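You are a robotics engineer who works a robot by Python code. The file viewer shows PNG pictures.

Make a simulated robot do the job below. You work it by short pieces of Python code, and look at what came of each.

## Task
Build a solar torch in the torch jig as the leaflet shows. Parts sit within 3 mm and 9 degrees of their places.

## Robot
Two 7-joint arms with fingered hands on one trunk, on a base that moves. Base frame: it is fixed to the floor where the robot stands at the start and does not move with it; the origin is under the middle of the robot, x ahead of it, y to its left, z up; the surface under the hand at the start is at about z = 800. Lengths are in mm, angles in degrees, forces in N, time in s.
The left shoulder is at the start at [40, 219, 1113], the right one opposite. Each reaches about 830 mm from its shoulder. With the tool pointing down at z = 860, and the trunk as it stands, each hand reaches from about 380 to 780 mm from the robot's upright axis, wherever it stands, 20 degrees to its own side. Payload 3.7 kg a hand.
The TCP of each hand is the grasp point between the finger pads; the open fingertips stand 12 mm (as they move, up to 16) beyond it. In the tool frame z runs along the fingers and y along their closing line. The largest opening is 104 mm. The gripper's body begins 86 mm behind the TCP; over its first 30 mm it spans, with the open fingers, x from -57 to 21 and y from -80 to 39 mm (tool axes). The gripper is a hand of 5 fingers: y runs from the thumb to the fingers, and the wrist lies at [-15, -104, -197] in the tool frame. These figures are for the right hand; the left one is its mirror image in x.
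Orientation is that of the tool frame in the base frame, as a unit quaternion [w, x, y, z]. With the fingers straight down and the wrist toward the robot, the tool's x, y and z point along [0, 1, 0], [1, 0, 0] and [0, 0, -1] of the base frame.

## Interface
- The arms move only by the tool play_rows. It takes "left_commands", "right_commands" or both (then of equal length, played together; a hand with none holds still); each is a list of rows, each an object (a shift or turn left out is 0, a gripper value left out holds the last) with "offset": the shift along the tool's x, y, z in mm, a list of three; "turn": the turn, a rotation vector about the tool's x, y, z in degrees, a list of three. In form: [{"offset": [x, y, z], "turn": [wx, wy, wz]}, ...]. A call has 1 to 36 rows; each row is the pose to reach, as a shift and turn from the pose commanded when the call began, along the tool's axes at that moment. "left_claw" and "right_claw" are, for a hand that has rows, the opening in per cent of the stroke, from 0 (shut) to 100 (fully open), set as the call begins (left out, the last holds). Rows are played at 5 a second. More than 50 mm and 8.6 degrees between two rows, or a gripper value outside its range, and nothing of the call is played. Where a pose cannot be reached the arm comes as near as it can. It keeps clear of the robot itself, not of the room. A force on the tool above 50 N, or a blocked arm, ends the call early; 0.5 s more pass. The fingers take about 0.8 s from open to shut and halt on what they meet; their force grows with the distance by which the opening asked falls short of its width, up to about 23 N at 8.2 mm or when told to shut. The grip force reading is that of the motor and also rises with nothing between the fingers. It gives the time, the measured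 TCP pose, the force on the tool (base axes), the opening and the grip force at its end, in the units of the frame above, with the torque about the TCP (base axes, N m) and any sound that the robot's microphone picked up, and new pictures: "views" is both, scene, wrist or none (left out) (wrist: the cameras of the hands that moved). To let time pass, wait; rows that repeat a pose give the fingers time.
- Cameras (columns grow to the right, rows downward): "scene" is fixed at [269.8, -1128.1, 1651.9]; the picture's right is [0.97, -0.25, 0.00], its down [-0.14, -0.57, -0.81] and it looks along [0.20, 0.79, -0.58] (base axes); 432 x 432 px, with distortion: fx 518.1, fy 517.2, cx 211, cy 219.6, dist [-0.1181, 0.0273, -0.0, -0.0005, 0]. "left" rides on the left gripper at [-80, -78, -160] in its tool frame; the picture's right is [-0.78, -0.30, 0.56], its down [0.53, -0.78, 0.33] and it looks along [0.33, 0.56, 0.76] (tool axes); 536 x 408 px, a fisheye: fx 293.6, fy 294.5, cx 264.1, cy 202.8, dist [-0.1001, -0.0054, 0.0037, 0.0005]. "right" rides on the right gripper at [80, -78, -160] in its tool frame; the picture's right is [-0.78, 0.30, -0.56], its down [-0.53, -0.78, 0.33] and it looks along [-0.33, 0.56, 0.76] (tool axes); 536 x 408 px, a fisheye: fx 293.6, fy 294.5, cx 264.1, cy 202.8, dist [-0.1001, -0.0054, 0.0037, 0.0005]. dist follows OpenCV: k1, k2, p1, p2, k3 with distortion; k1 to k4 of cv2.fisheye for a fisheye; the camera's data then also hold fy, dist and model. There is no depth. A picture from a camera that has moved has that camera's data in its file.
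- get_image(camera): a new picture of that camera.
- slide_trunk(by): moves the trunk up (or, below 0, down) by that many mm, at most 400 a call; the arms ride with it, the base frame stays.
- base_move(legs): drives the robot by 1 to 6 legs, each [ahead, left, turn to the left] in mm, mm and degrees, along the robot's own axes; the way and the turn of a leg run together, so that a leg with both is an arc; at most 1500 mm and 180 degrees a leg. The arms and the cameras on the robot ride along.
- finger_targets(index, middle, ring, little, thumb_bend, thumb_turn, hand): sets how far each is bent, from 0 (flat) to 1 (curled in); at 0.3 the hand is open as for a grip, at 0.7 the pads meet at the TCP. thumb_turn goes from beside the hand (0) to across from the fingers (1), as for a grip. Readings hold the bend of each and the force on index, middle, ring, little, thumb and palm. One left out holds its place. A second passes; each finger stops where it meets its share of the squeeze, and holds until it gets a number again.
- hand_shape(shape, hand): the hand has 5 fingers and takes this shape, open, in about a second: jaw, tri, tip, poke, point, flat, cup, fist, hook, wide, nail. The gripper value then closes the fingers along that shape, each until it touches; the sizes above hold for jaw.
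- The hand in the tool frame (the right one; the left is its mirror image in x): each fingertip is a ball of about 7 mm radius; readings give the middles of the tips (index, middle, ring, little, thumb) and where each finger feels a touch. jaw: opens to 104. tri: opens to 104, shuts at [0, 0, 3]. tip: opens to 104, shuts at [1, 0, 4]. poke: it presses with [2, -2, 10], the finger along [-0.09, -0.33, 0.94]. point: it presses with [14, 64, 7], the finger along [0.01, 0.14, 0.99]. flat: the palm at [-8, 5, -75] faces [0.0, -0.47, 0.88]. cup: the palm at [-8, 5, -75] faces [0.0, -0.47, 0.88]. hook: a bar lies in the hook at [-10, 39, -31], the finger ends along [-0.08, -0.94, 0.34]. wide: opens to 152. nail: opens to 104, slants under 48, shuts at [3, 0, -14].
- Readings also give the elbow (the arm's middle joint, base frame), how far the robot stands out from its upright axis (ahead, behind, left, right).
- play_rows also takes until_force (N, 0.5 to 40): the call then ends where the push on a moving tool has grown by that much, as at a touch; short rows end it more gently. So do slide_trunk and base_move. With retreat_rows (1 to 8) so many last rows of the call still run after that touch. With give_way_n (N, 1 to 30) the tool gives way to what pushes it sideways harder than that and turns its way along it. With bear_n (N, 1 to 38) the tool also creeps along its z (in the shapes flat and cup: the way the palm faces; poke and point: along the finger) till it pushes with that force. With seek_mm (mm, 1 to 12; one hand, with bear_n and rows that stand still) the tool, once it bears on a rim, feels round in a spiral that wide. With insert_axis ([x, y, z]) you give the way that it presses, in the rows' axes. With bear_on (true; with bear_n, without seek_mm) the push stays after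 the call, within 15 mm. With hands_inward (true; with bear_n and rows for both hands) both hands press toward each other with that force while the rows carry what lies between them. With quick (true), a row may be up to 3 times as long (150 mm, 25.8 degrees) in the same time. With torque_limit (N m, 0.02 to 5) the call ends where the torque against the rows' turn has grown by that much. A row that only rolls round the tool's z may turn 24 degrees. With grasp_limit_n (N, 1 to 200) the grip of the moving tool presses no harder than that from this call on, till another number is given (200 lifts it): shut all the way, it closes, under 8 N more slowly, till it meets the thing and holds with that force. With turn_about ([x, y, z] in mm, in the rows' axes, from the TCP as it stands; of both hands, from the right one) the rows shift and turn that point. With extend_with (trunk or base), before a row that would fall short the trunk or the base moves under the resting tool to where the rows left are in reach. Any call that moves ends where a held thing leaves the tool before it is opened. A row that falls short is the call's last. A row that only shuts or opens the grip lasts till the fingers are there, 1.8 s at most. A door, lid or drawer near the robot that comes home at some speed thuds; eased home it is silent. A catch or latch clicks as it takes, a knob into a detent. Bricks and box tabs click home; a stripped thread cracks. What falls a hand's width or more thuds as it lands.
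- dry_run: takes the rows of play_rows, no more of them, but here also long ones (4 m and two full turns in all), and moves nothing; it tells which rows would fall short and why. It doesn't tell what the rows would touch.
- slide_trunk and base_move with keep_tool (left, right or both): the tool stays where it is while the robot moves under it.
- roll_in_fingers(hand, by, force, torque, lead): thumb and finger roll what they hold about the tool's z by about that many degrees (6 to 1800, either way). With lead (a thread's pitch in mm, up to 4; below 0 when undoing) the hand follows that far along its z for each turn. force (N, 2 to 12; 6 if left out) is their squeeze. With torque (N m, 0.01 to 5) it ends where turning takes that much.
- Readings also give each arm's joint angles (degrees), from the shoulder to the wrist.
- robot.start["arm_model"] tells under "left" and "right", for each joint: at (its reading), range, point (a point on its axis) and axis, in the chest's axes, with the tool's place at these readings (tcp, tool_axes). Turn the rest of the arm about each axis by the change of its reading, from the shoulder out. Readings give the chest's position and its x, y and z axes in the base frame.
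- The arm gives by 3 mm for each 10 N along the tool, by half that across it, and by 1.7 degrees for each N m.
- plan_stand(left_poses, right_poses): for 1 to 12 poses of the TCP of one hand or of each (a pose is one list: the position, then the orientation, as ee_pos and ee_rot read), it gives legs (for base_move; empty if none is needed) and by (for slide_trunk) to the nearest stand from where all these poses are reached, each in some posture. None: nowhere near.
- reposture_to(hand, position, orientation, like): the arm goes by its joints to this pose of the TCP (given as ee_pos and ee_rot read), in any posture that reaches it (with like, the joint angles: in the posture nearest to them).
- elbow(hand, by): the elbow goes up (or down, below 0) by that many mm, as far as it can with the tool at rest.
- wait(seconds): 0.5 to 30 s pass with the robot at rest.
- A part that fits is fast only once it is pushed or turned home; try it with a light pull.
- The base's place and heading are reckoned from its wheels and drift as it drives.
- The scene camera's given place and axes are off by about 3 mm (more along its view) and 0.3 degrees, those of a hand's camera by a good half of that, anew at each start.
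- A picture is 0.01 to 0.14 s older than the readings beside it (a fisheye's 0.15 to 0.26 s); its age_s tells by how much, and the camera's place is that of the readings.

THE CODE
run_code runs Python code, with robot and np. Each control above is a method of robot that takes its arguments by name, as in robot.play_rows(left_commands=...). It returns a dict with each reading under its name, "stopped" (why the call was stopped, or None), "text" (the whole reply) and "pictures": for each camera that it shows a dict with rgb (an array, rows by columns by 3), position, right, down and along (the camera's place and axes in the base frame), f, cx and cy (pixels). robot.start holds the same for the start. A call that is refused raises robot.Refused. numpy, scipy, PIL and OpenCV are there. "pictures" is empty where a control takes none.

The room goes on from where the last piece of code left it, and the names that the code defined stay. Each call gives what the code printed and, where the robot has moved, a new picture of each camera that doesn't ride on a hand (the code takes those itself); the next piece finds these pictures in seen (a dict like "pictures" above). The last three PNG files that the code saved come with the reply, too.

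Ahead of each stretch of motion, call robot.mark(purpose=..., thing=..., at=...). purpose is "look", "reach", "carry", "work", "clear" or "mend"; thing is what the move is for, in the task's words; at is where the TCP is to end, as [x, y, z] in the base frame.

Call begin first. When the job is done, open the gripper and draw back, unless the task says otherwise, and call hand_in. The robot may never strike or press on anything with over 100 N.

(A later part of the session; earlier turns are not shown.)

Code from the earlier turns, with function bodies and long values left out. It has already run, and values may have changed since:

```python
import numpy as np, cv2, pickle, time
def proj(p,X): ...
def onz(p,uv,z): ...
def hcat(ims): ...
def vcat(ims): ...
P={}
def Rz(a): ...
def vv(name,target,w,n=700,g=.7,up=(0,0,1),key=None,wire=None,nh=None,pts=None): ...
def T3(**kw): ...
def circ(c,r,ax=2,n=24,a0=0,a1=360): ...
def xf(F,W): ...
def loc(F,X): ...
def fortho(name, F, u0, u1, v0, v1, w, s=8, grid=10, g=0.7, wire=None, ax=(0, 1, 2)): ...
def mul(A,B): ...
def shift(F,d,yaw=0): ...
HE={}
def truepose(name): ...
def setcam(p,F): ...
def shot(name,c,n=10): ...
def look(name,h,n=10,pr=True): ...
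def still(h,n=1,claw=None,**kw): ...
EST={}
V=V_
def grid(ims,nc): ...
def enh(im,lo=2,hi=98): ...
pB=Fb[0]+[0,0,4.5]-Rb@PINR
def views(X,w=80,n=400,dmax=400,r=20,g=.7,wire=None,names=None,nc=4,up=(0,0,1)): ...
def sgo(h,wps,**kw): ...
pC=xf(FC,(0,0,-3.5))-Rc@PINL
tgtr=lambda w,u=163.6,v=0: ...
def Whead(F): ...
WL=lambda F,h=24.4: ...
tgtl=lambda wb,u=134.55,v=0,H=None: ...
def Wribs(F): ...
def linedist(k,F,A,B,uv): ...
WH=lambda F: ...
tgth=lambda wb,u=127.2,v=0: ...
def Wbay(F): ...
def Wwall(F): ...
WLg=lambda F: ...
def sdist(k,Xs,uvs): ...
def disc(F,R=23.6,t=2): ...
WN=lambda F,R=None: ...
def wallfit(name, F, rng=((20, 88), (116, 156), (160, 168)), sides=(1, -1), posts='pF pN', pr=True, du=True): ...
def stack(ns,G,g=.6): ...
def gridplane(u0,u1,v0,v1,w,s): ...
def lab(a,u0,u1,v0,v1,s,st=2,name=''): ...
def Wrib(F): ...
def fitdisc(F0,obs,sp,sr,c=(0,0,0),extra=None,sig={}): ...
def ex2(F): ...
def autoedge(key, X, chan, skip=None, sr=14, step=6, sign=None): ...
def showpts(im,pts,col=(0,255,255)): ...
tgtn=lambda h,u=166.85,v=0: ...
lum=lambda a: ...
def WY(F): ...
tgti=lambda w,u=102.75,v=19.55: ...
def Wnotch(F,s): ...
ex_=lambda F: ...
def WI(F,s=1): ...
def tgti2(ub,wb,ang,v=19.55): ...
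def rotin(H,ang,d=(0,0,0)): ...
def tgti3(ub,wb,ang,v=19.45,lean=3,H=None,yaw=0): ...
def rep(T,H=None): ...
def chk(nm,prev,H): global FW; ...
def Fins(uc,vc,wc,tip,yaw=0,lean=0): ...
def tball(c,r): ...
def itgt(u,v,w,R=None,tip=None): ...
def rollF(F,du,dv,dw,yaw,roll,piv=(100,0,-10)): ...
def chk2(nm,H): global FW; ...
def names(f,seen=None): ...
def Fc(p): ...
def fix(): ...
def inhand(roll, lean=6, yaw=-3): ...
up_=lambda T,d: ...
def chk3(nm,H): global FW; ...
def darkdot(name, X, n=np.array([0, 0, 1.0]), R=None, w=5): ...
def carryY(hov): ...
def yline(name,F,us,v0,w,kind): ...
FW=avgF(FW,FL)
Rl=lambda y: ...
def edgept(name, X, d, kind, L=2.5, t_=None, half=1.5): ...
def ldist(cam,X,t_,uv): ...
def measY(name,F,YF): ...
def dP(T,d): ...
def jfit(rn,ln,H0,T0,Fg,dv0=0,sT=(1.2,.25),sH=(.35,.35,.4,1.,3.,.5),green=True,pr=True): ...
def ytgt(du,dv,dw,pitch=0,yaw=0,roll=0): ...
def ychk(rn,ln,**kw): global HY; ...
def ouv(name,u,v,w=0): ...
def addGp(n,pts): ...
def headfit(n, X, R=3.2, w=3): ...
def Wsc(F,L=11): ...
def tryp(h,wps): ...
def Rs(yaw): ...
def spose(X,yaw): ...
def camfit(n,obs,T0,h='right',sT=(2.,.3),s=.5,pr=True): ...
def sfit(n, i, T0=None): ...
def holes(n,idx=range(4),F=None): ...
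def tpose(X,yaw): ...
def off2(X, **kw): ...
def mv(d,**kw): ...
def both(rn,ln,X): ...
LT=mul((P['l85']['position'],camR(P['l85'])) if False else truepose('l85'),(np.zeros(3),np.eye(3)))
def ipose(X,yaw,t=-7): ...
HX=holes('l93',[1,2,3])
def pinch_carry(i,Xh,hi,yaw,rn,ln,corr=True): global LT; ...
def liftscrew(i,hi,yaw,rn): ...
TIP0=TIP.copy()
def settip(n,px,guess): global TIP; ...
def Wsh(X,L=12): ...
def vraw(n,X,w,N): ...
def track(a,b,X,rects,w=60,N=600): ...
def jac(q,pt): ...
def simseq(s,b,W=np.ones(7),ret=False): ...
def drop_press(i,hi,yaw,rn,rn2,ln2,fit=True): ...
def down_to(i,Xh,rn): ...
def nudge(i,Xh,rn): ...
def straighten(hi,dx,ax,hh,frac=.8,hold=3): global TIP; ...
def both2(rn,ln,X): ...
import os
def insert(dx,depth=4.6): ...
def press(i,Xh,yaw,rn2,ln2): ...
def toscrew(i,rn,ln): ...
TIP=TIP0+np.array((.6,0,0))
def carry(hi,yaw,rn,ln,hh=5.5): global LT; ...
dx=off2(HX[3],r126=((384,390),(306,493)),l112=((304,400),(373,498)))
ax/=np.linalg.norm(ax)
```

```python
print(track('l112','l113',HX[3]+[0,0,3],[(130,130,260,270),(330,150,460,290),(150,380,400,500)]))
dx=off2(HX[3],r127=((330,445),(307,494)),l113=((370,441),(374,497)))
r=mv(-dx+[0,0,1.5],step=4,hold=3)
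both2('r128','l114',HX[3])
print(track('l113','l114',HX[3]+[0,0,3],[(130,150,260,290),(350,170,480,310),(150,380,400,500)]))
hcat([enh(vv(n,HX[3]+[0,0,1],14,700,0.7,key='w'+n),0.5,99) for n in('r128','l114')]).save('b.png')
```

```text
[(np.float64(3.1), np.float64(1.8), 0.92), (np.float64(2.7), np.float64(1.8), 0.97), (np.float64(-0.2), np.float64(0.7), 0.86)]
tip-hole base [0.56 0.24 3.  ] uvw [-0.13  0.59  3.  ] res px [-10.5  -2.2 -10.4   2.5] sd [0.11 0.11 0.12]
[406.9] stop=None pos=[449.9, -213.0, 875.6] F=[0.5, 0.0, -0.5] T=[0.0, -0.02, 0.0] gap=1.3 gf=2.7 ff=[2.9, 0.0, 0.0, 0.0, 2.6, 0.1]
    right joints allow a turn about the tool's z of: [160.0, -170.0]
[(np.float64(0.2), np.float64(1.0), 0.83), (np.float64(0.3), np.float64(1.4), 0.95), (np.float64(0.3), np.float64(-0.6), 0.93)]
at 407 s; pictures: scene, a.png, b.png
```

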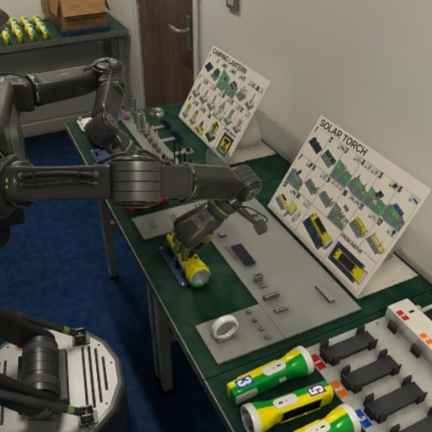

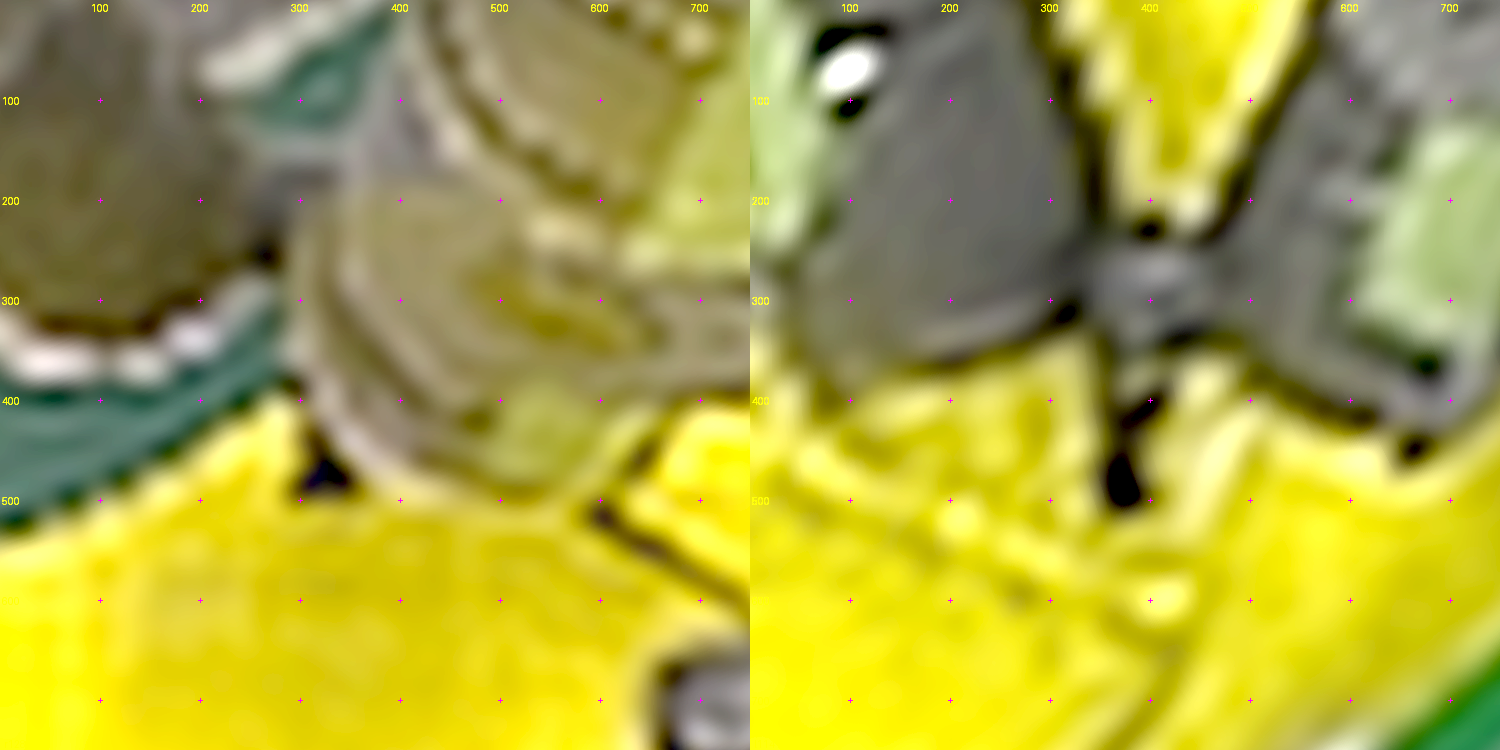

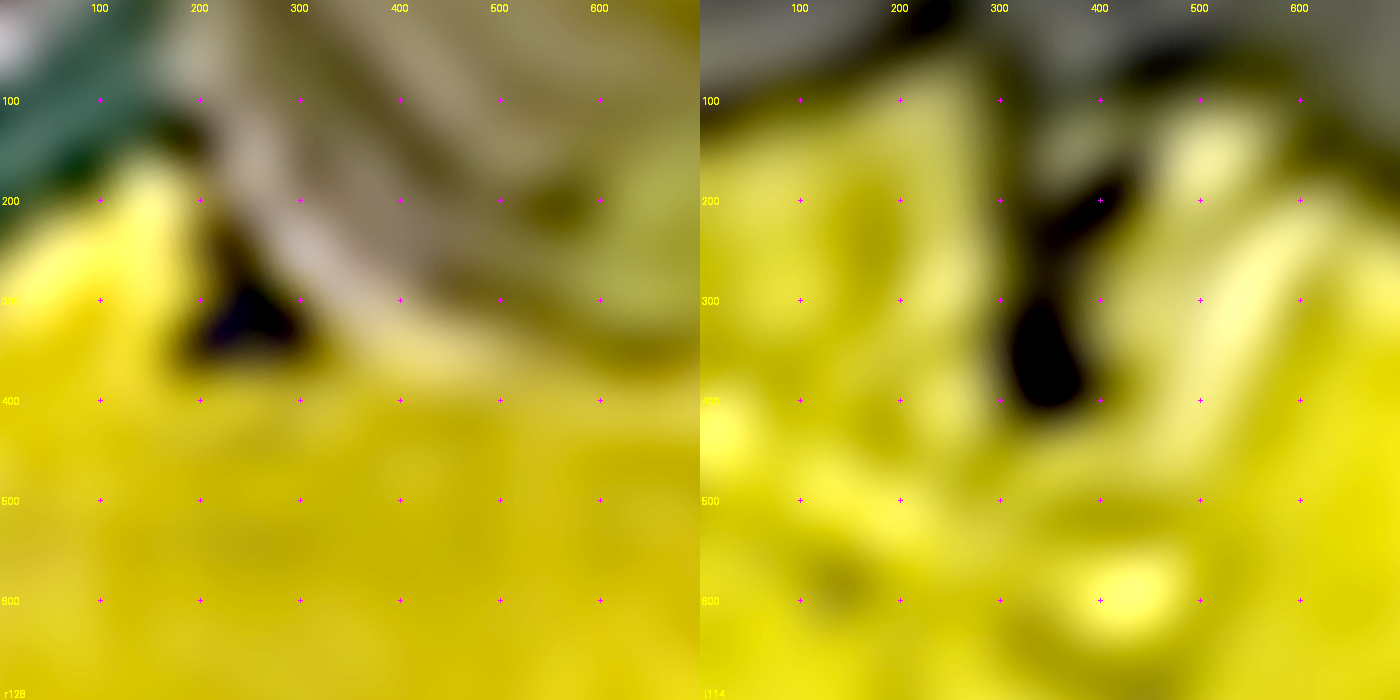

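```python
dx=off2(HX[3],r128=((333,473),(317,486)),l114=((376,471),(374,497)))
r=insert(dx*[.8,.8,1],4.8)
print(r['right_fingertips'][0],r['right_fingertips'][4],r.get('right_touch'))
both2('r129','l115',HX[3]); os.remove('b.png')
print(track('l114','l115',HX[3]+[0,0,3],[(130,160,260,300),(350,180,480,320),(150,400,400,500)]))
```

```text
tip-hole base [ 0.43 -0.01  1.11] uvw [0.09 0.42 1.11] res px [-10.3  -2.2 -10.2   2.4] sd [0.11 0.11 0.12]
[409.2] stop=stopped in row 8 (right hand): the force on the tool changed by as much as was asked; the commanded pose now lies on the row's line, as far along as the tool got pos=[449.2, -214.3, 870.8] F=[0.4, -0.4, 0.8] T=[0.01, 0.03, -0.03] gap=1.4 gf=3.4 ff=[3.0, 0.1, 0.0, 0.1, 3.9, 0.1]
    right joints allow a turn about the tool's z of: [160.0, -170.0] | stopped in row 8 (right hand): the force on the tool changed by as much as was asked; the commanded pose now lies on the row's line, as far along as the tool got
[2.2, 6.9, 4.7] [-1.0, -9.7, 3.1] [[-0.6, 1.8, 4.9], None, None, None, [-0.1, -6.5, 6.1]]
[(np.float64(1.3), np.float64(2.8), 0.77), (np.float64(0.7), np.float64(2.7), 0.93), (np.float64(0.1), np.float64(0.2), 0.94)]
at 409 s; pictures: scene, a.png
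```

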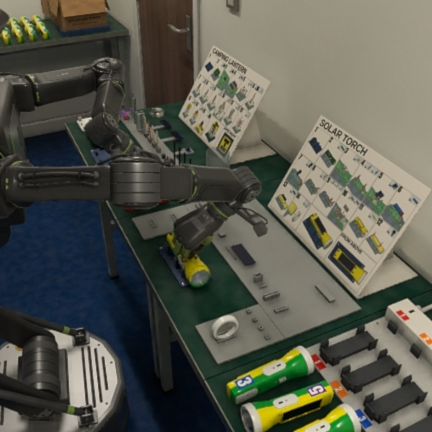

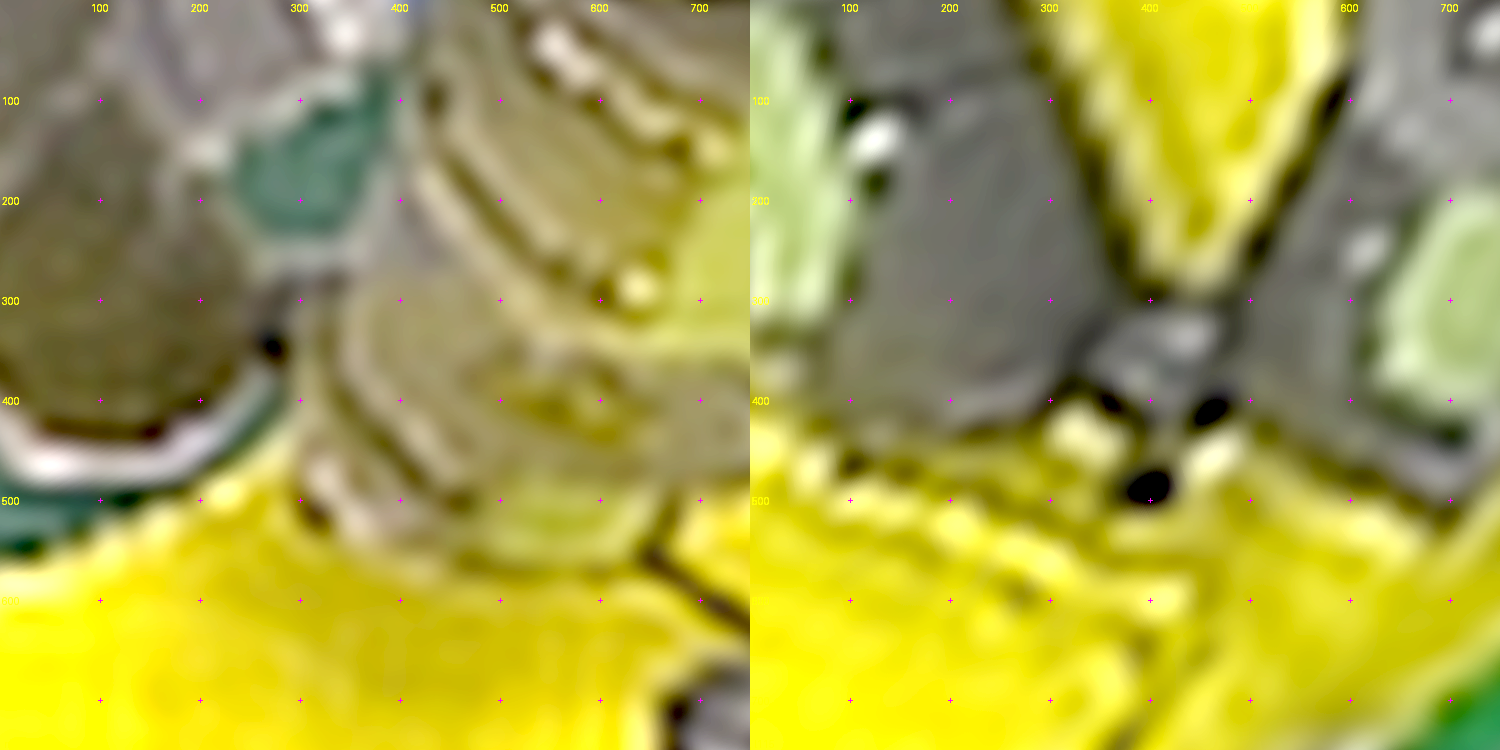

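```python
r=mv([0,0,1.5],claw=14,step=2,hold=3)
shot('r130','right'); P['r130']=setcam(P['r130'],mul(EST['right'],HE['right'])); look('l116','left',pr=False); LT=truepose('l116')
for n in ('r130','l116'):
    uv,sc=headfit(n,HX[3]+[0,0,1.1],w=3.5); X=onz(P[n],uv,HX[3][2]+1.1); print(n,'head',loc(FW,X),sc)
    if n=='r130': Xh=X
hcat([vv(n,HX[3]+[0,0,4],50,600,0.6,wire=[circ(HX[3]+[0,0,2.2],3.2),circ(HX[3],3.2)]) for n in('r130','l116')]).save('a.png')
```

```text
[410.5] stop=None pos=[448.1, -213.9, 872.4] F=[0.1, -1.0, 3.0] T=[0.0, -0.04, -0.01] gap=16.6 gf=0.0 ff=[0.0, 0.0, 0.1, 0.1, 2.0, 0.1]
    right joints allow a turn about the tool's z of: [160.0, -170.0]
r130 head [119.27 -13.41  17.9 ] 38.39969170526878
l116 head [119.   -12.76  17.9 ] 78.98443959537845
at 410 s; pictures: scene, a.png
```

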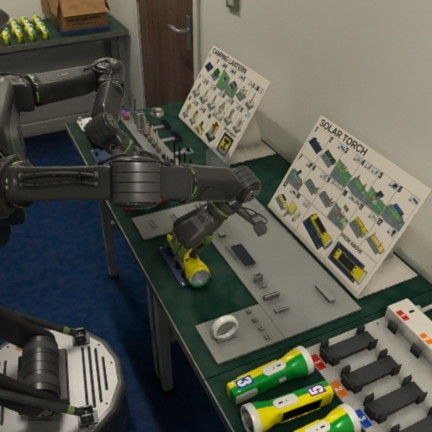

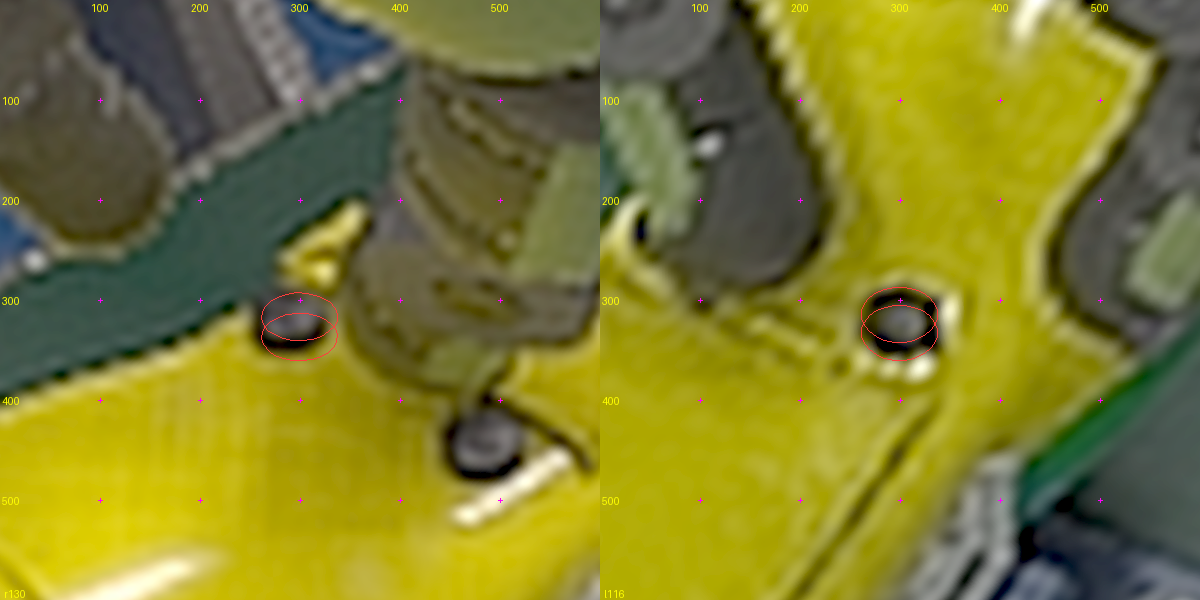

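```python
press(3,Xh,-150,'r131','l117')
```

```text
5 rows: every row is in reach
right fingertips at the last pose, as now bent (base frame): [[450.0, -211.0, 871.0], [466.0, -215.0, 925.0], [461.0, -204.0, 939.0], [456.0, -198.0, 949.0], [477.0, -196.0, 876.0]]
[411.8] stop=None pos=[464.0, -206.6, 877.1] F=[0.2, -0.2, 0.1] T=[0.02, 0.0, 0.01] gap=12.3 gf=0.1 ff=[0.0, 0.0, 0.0, 0.0, 0.0, 0.0]
    right joints allow a turn about the tool's z of: [170.0, -160.0]
[413.2] stop=None pos=[462.4, -204.4, 876.4] F=[-0.2, 1.1, 7.6] T=[-0.06, 0.1, 0.02] gap=12.4 gf=0.1 ff=[7.3, 0.0, 0.0, 0.1, 0.0, 0.1]
    right joints allow a turn about the tool's z of: [170.0, -160.0] | heard: snap
   tips [-0.4, 14.5, 4.0] [0.7, -15.2, 4.7] touch [[3.3, 15.9, 12.2], None, None, None, None] meanF [-0.81, -0.4, 6.26]
at 413 s; pictures: scene, a.png
```

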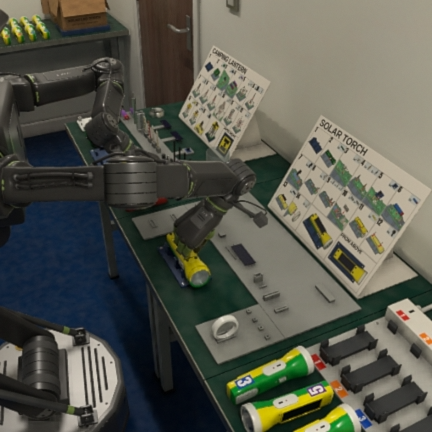

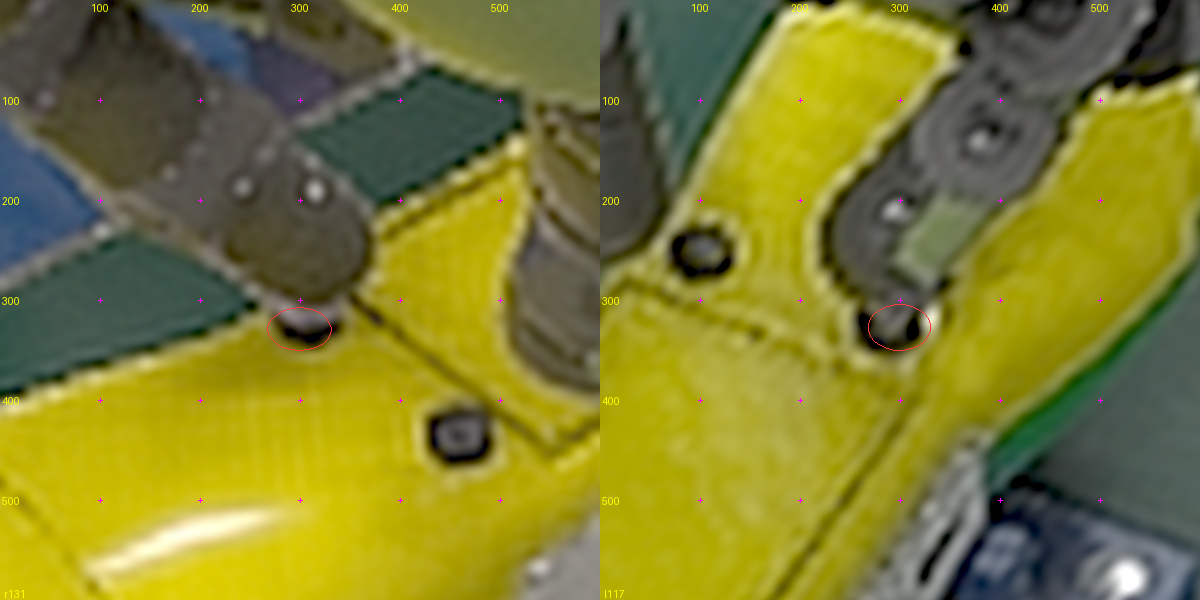

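```python
for f_ in ('a.png','b.png','c.png'):
    if os.path.exists(f_): os.remove(f_)
Xp=np.array((603,-165,818.))
ims=[vv(n,Xp,130,600,0.6) for n in ['r90','r101','r115','r120','l111','r77']]
grid(ims,3).save('a.png')
views(Xp,130,450,dmax=330,r=40).save('b.png')
```

```text
[('l4', [386.0, -236.0, 1026.0]), ('l5', [386.0, -229.0, 1003.0]), ('l7', [404.0, -203.0, 1047.0]), ('r7', [524.0, -98.0, 1022.0]), ('r11', [520.0, -93.0, 1001.0]), ('r14', [451.0, -233.0, 1052.0]), ('r22', [364.0, -66.0, 993.0]), ('r24', [379.0, -64.0, 981.0]), ('r26', [441.0, -147.0, 1046.0]), ('l28', [376.0, -199.0, 1026.0]), ('l31', [520.0, -39.0, 1010.0]), ('l33', [538.0, -143.0, 1012.0]), ('r34', [520.0, -212.0, 1039.0]), ('l34', [538.0, -142.0, 989.0]), ('l37', [406.0, -54.0, 1004.0]), ('r36', [519.0, -203.0, 1006.0]), ('r38', [515.0, -177.0, 999.0]), ('r39', [508.0, -190.0, 986.0]), ('r42', [509.0, -188.0, 1018.0]), ('r43', [374.0, -142.0, 1021.0]), ('r44', [374.0, -143.0, 999.0]), ('r45', [447.0, -180.0, 1049.0]), ('r58', [451.0, -203.0, 1051.0]), ('r59', [525.0, -243.0, 998.0]), ('r90', [587.0, -14.0, 996.0]), ('r101', [566.0, -18.0, 995.0])]
at 413 s; pictures: a.png, b.png
```

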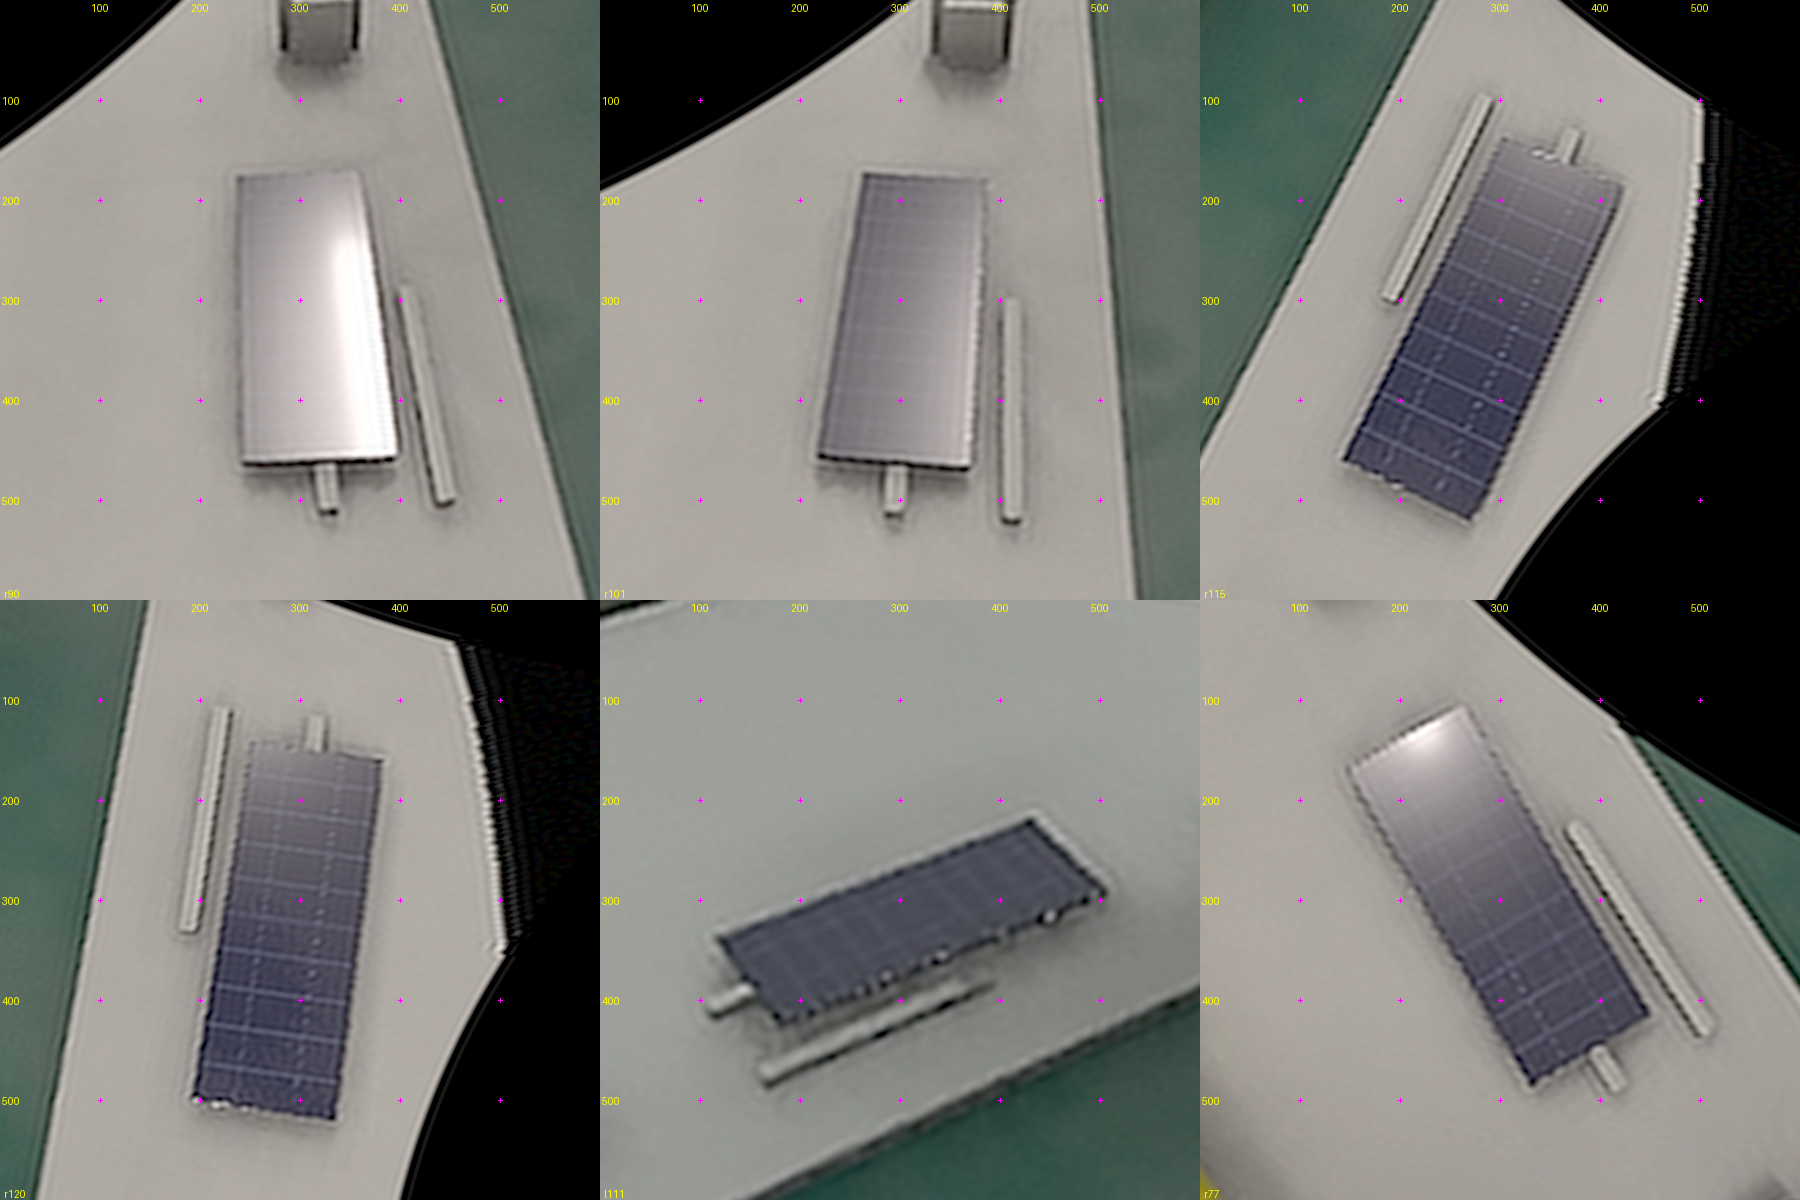

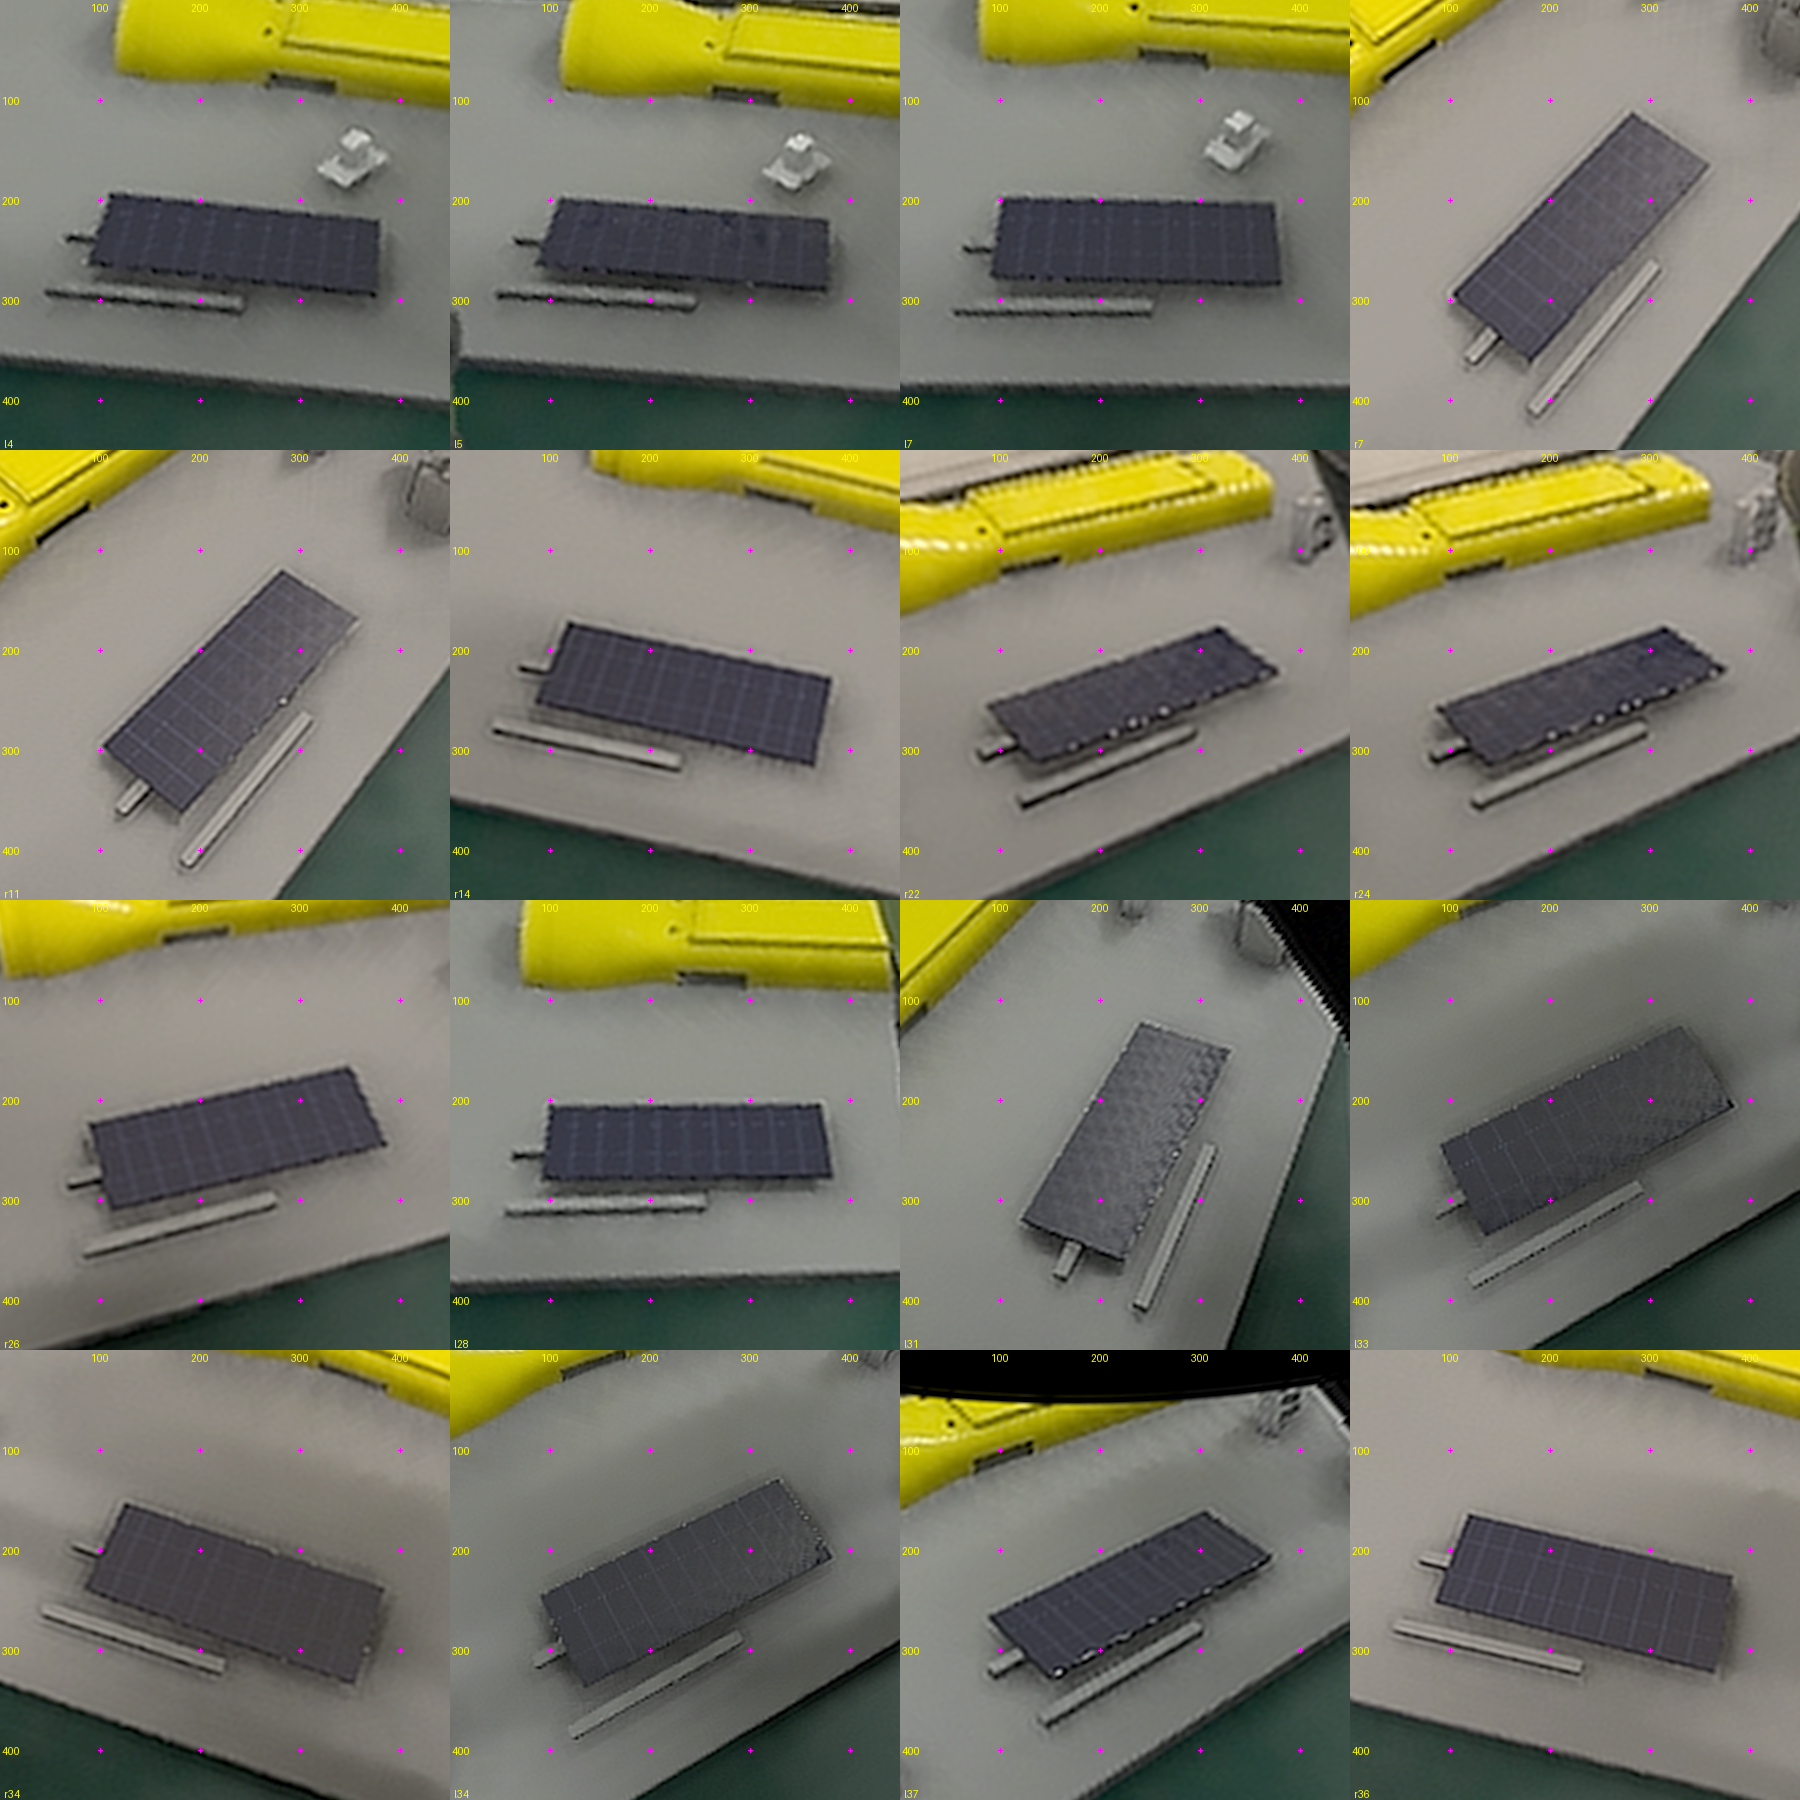

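```python
ims=[vv(n,Xp,130,600,0.6) for n in ['r90','r101','r115','r120','l111','r77']]
CN={'TF':dict(r90=(242,462),r101=(218,457),r115=(423,182),r120=(383,157),l111=(117,337),r77=(332,488)),
'TN':dict(r90=(398,457),r101=(370,468),r115=(305,138),r120=(252,143),l111=(180,421),r77=(450,413)),
'HF':dict(r90=(236,177),r101=(262,173),r115=(270,522),r120=(336,520),l111=(432,218),r77=(150,166)),
'HN':dict(r90=(360,172),r101=(387,180),r115=(142,460),r120=(194,501),l111=(506,290),r77=(263,105))}
PC={}
for k,o in CN.items():
    X,e=T3(**o); PC[k]=X; print(k,np.round(X,1),np.round(loc(FW,X),1),e)
c_=np.mean(list(PC.values()),0); du_=PC['HF']+PC['HN']-PC['TF']-PC['TN']; dv_=PC['HF']+PC['TF']-PC['HN']-PC['TN']
print(c_,np.linalg.norm(du_)/2,np.linalg.norm(dv_)/2,np.degrees(np.arctan2(du_[1],du_[0])),np.degrees(np.arctan2(FW[1][1,0],FW[1][0,0])))
FPn=(c_,Rz(np.degrees(np.arctan2(du_[1],du_[0]))))
hcat([enh(vv(n,xf(FPn,(-40,0,-2)),45,600,0.6,key='e'+n),1,99) for n in ['r90','r101','l37']]).save('a.png')
hcat([enh(vv(n,xf(FPn,(0,-15,-2)),45,600,0.6,key='e'+n),1,99) for n in ['l5','r24','r44']]).save('b.png')
Fn_=shift(FW,(1.4,-.5,0))
vcat([fortho(n,FW,15,125,-26,26,18.3,12,5,0.7) for n in ('l111','r126')]).save('c.png')
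```

```text
TF [ 610.4 -125.3  813.8] [ 64.  161.  -28.8] [1.64, 4.99, 2.04, 2.67, 2.06, 2.55]
TN [ 580.7 -130.5  813.1] [ 63.4 130.9 -29.5] [4.69, 4.14, 2.79, 1.23, 3.89, 3.01]
HF [ 623.5 -206.9  813.2] [146.6 158.5 -29.3] [1.84, 1.87, 1.72, 1.97, 2.3, 1.69]
HN [ 593.7 -211.7  813.2] [145.6 128.3 -29.4] [3.72, 4.39, 2.13, 3.82, 4.24, 1.55]
[ 602.1  -168.6   813.33] 82.45540329841222 30.16240224675971 -80.90034540593194 -79.10630870155865
at 413 s; pictures: a.png, b.png, c.png
```

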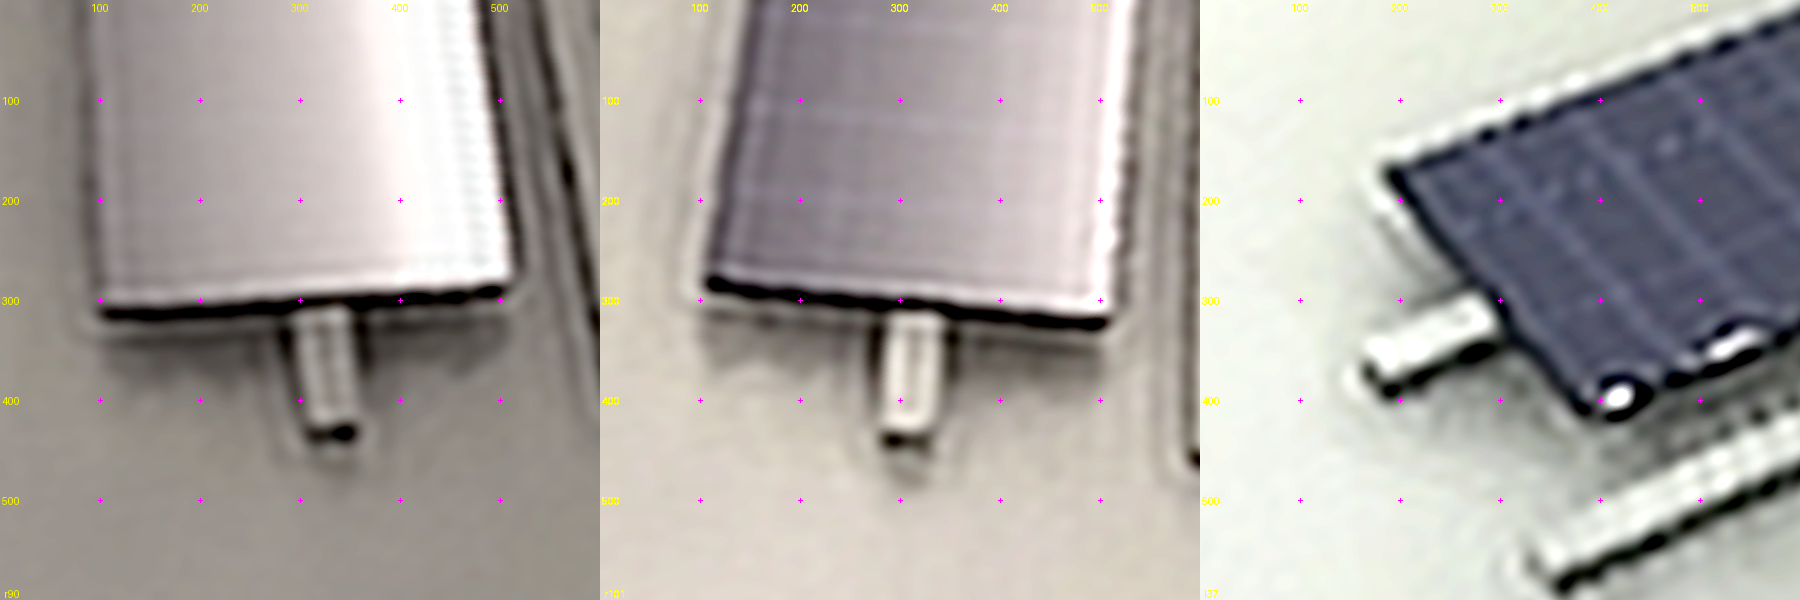

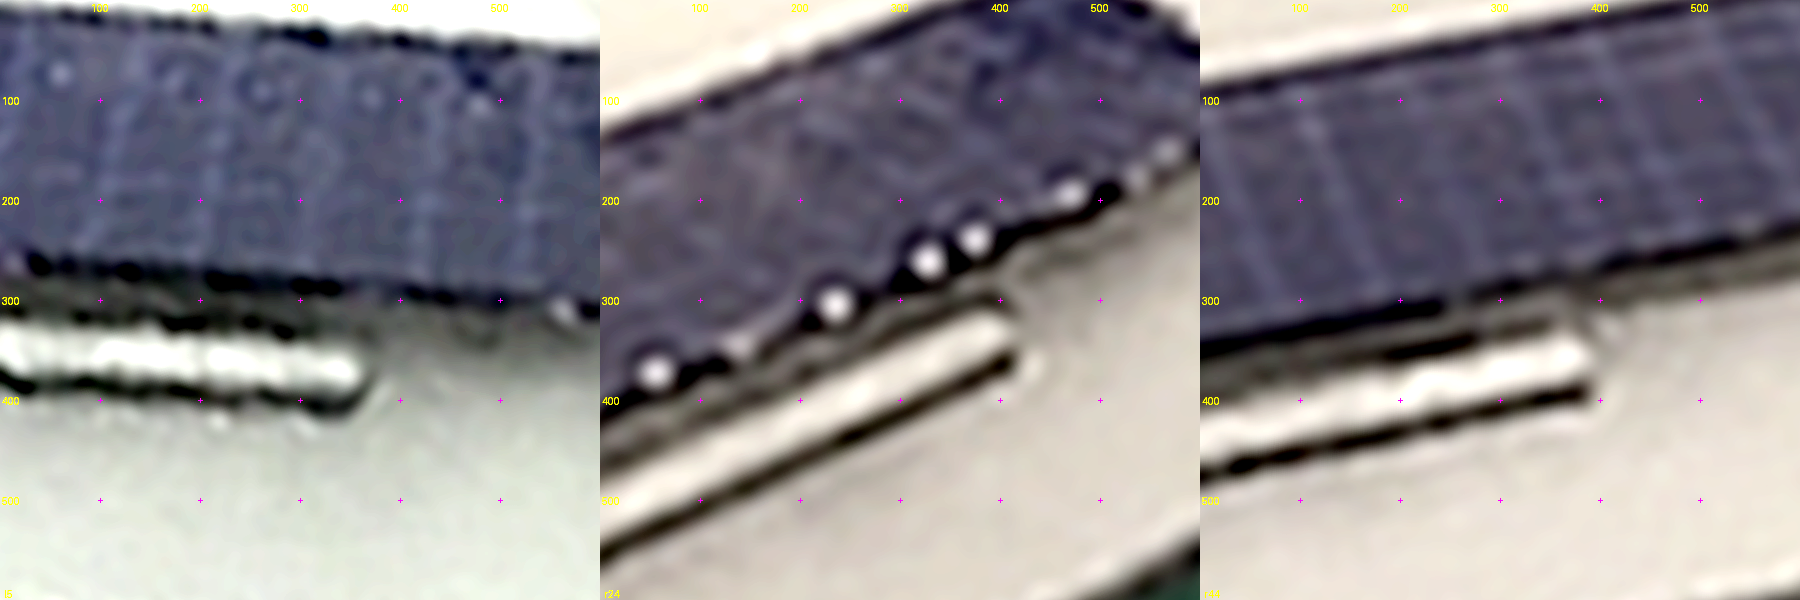

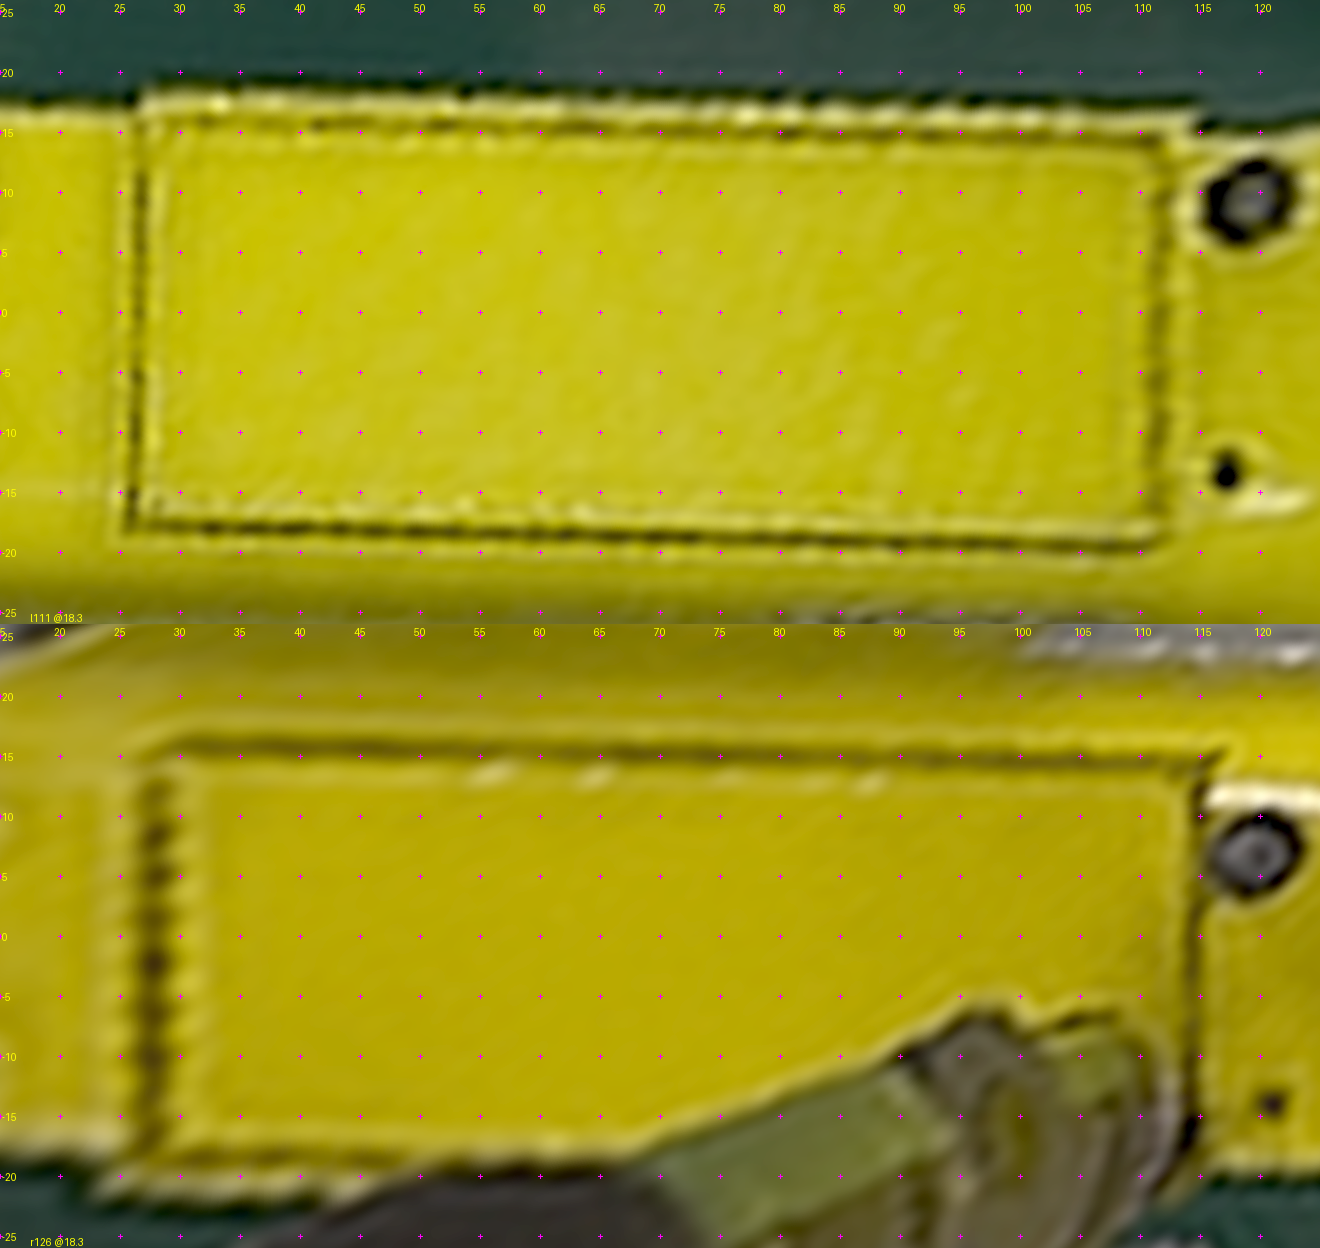

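```python
print('battery picked at',pB,loc(FW,pB), 'clip',pC)
print([k for k in P if not(k[0] in 'rl' and k[1:].isdigit())])
ims=[vv(n,Xp,200,450,0.6,key='q'+n) for n in ['right0','left0','scene0','r1','r2','l1','l2','r3'] if n in P]
grid(ims,4).save('a.png')
Xb=xf(FW,(62,132,-32))
grid([vv(n,Xb,50,450,0.6) for n in ['r90','r101','r115','r77','l37','r24','r11','l31']],4).save('b.png')
Xb2=xf(FW,(108,124,-32))
grid([vv(n,Xb2,40,450,0.6,key='k'+n) for n in ['r90','r101','r115','r77','l37','r24','r11','l5']],4).save('c.png')
```

```text
battery picked at [ 694.8  -370.43  823.62] [320.63 197.56 -18.96] clip [602.42 -50.25 828.5 ]
['scene0', 'left0', 'right0', 'l2b', 'r2b', 's1', 's2', 's3', 'l14b', 'l22b', 's4', 's5', 's6', 's7', 's8', 's9', 's10', 's11', 's12', 's13', 's14', 's15', 's16', 's17', 's18', 's19', 's20']
at 413 s; pictures: a.png, b.png, c.png
```

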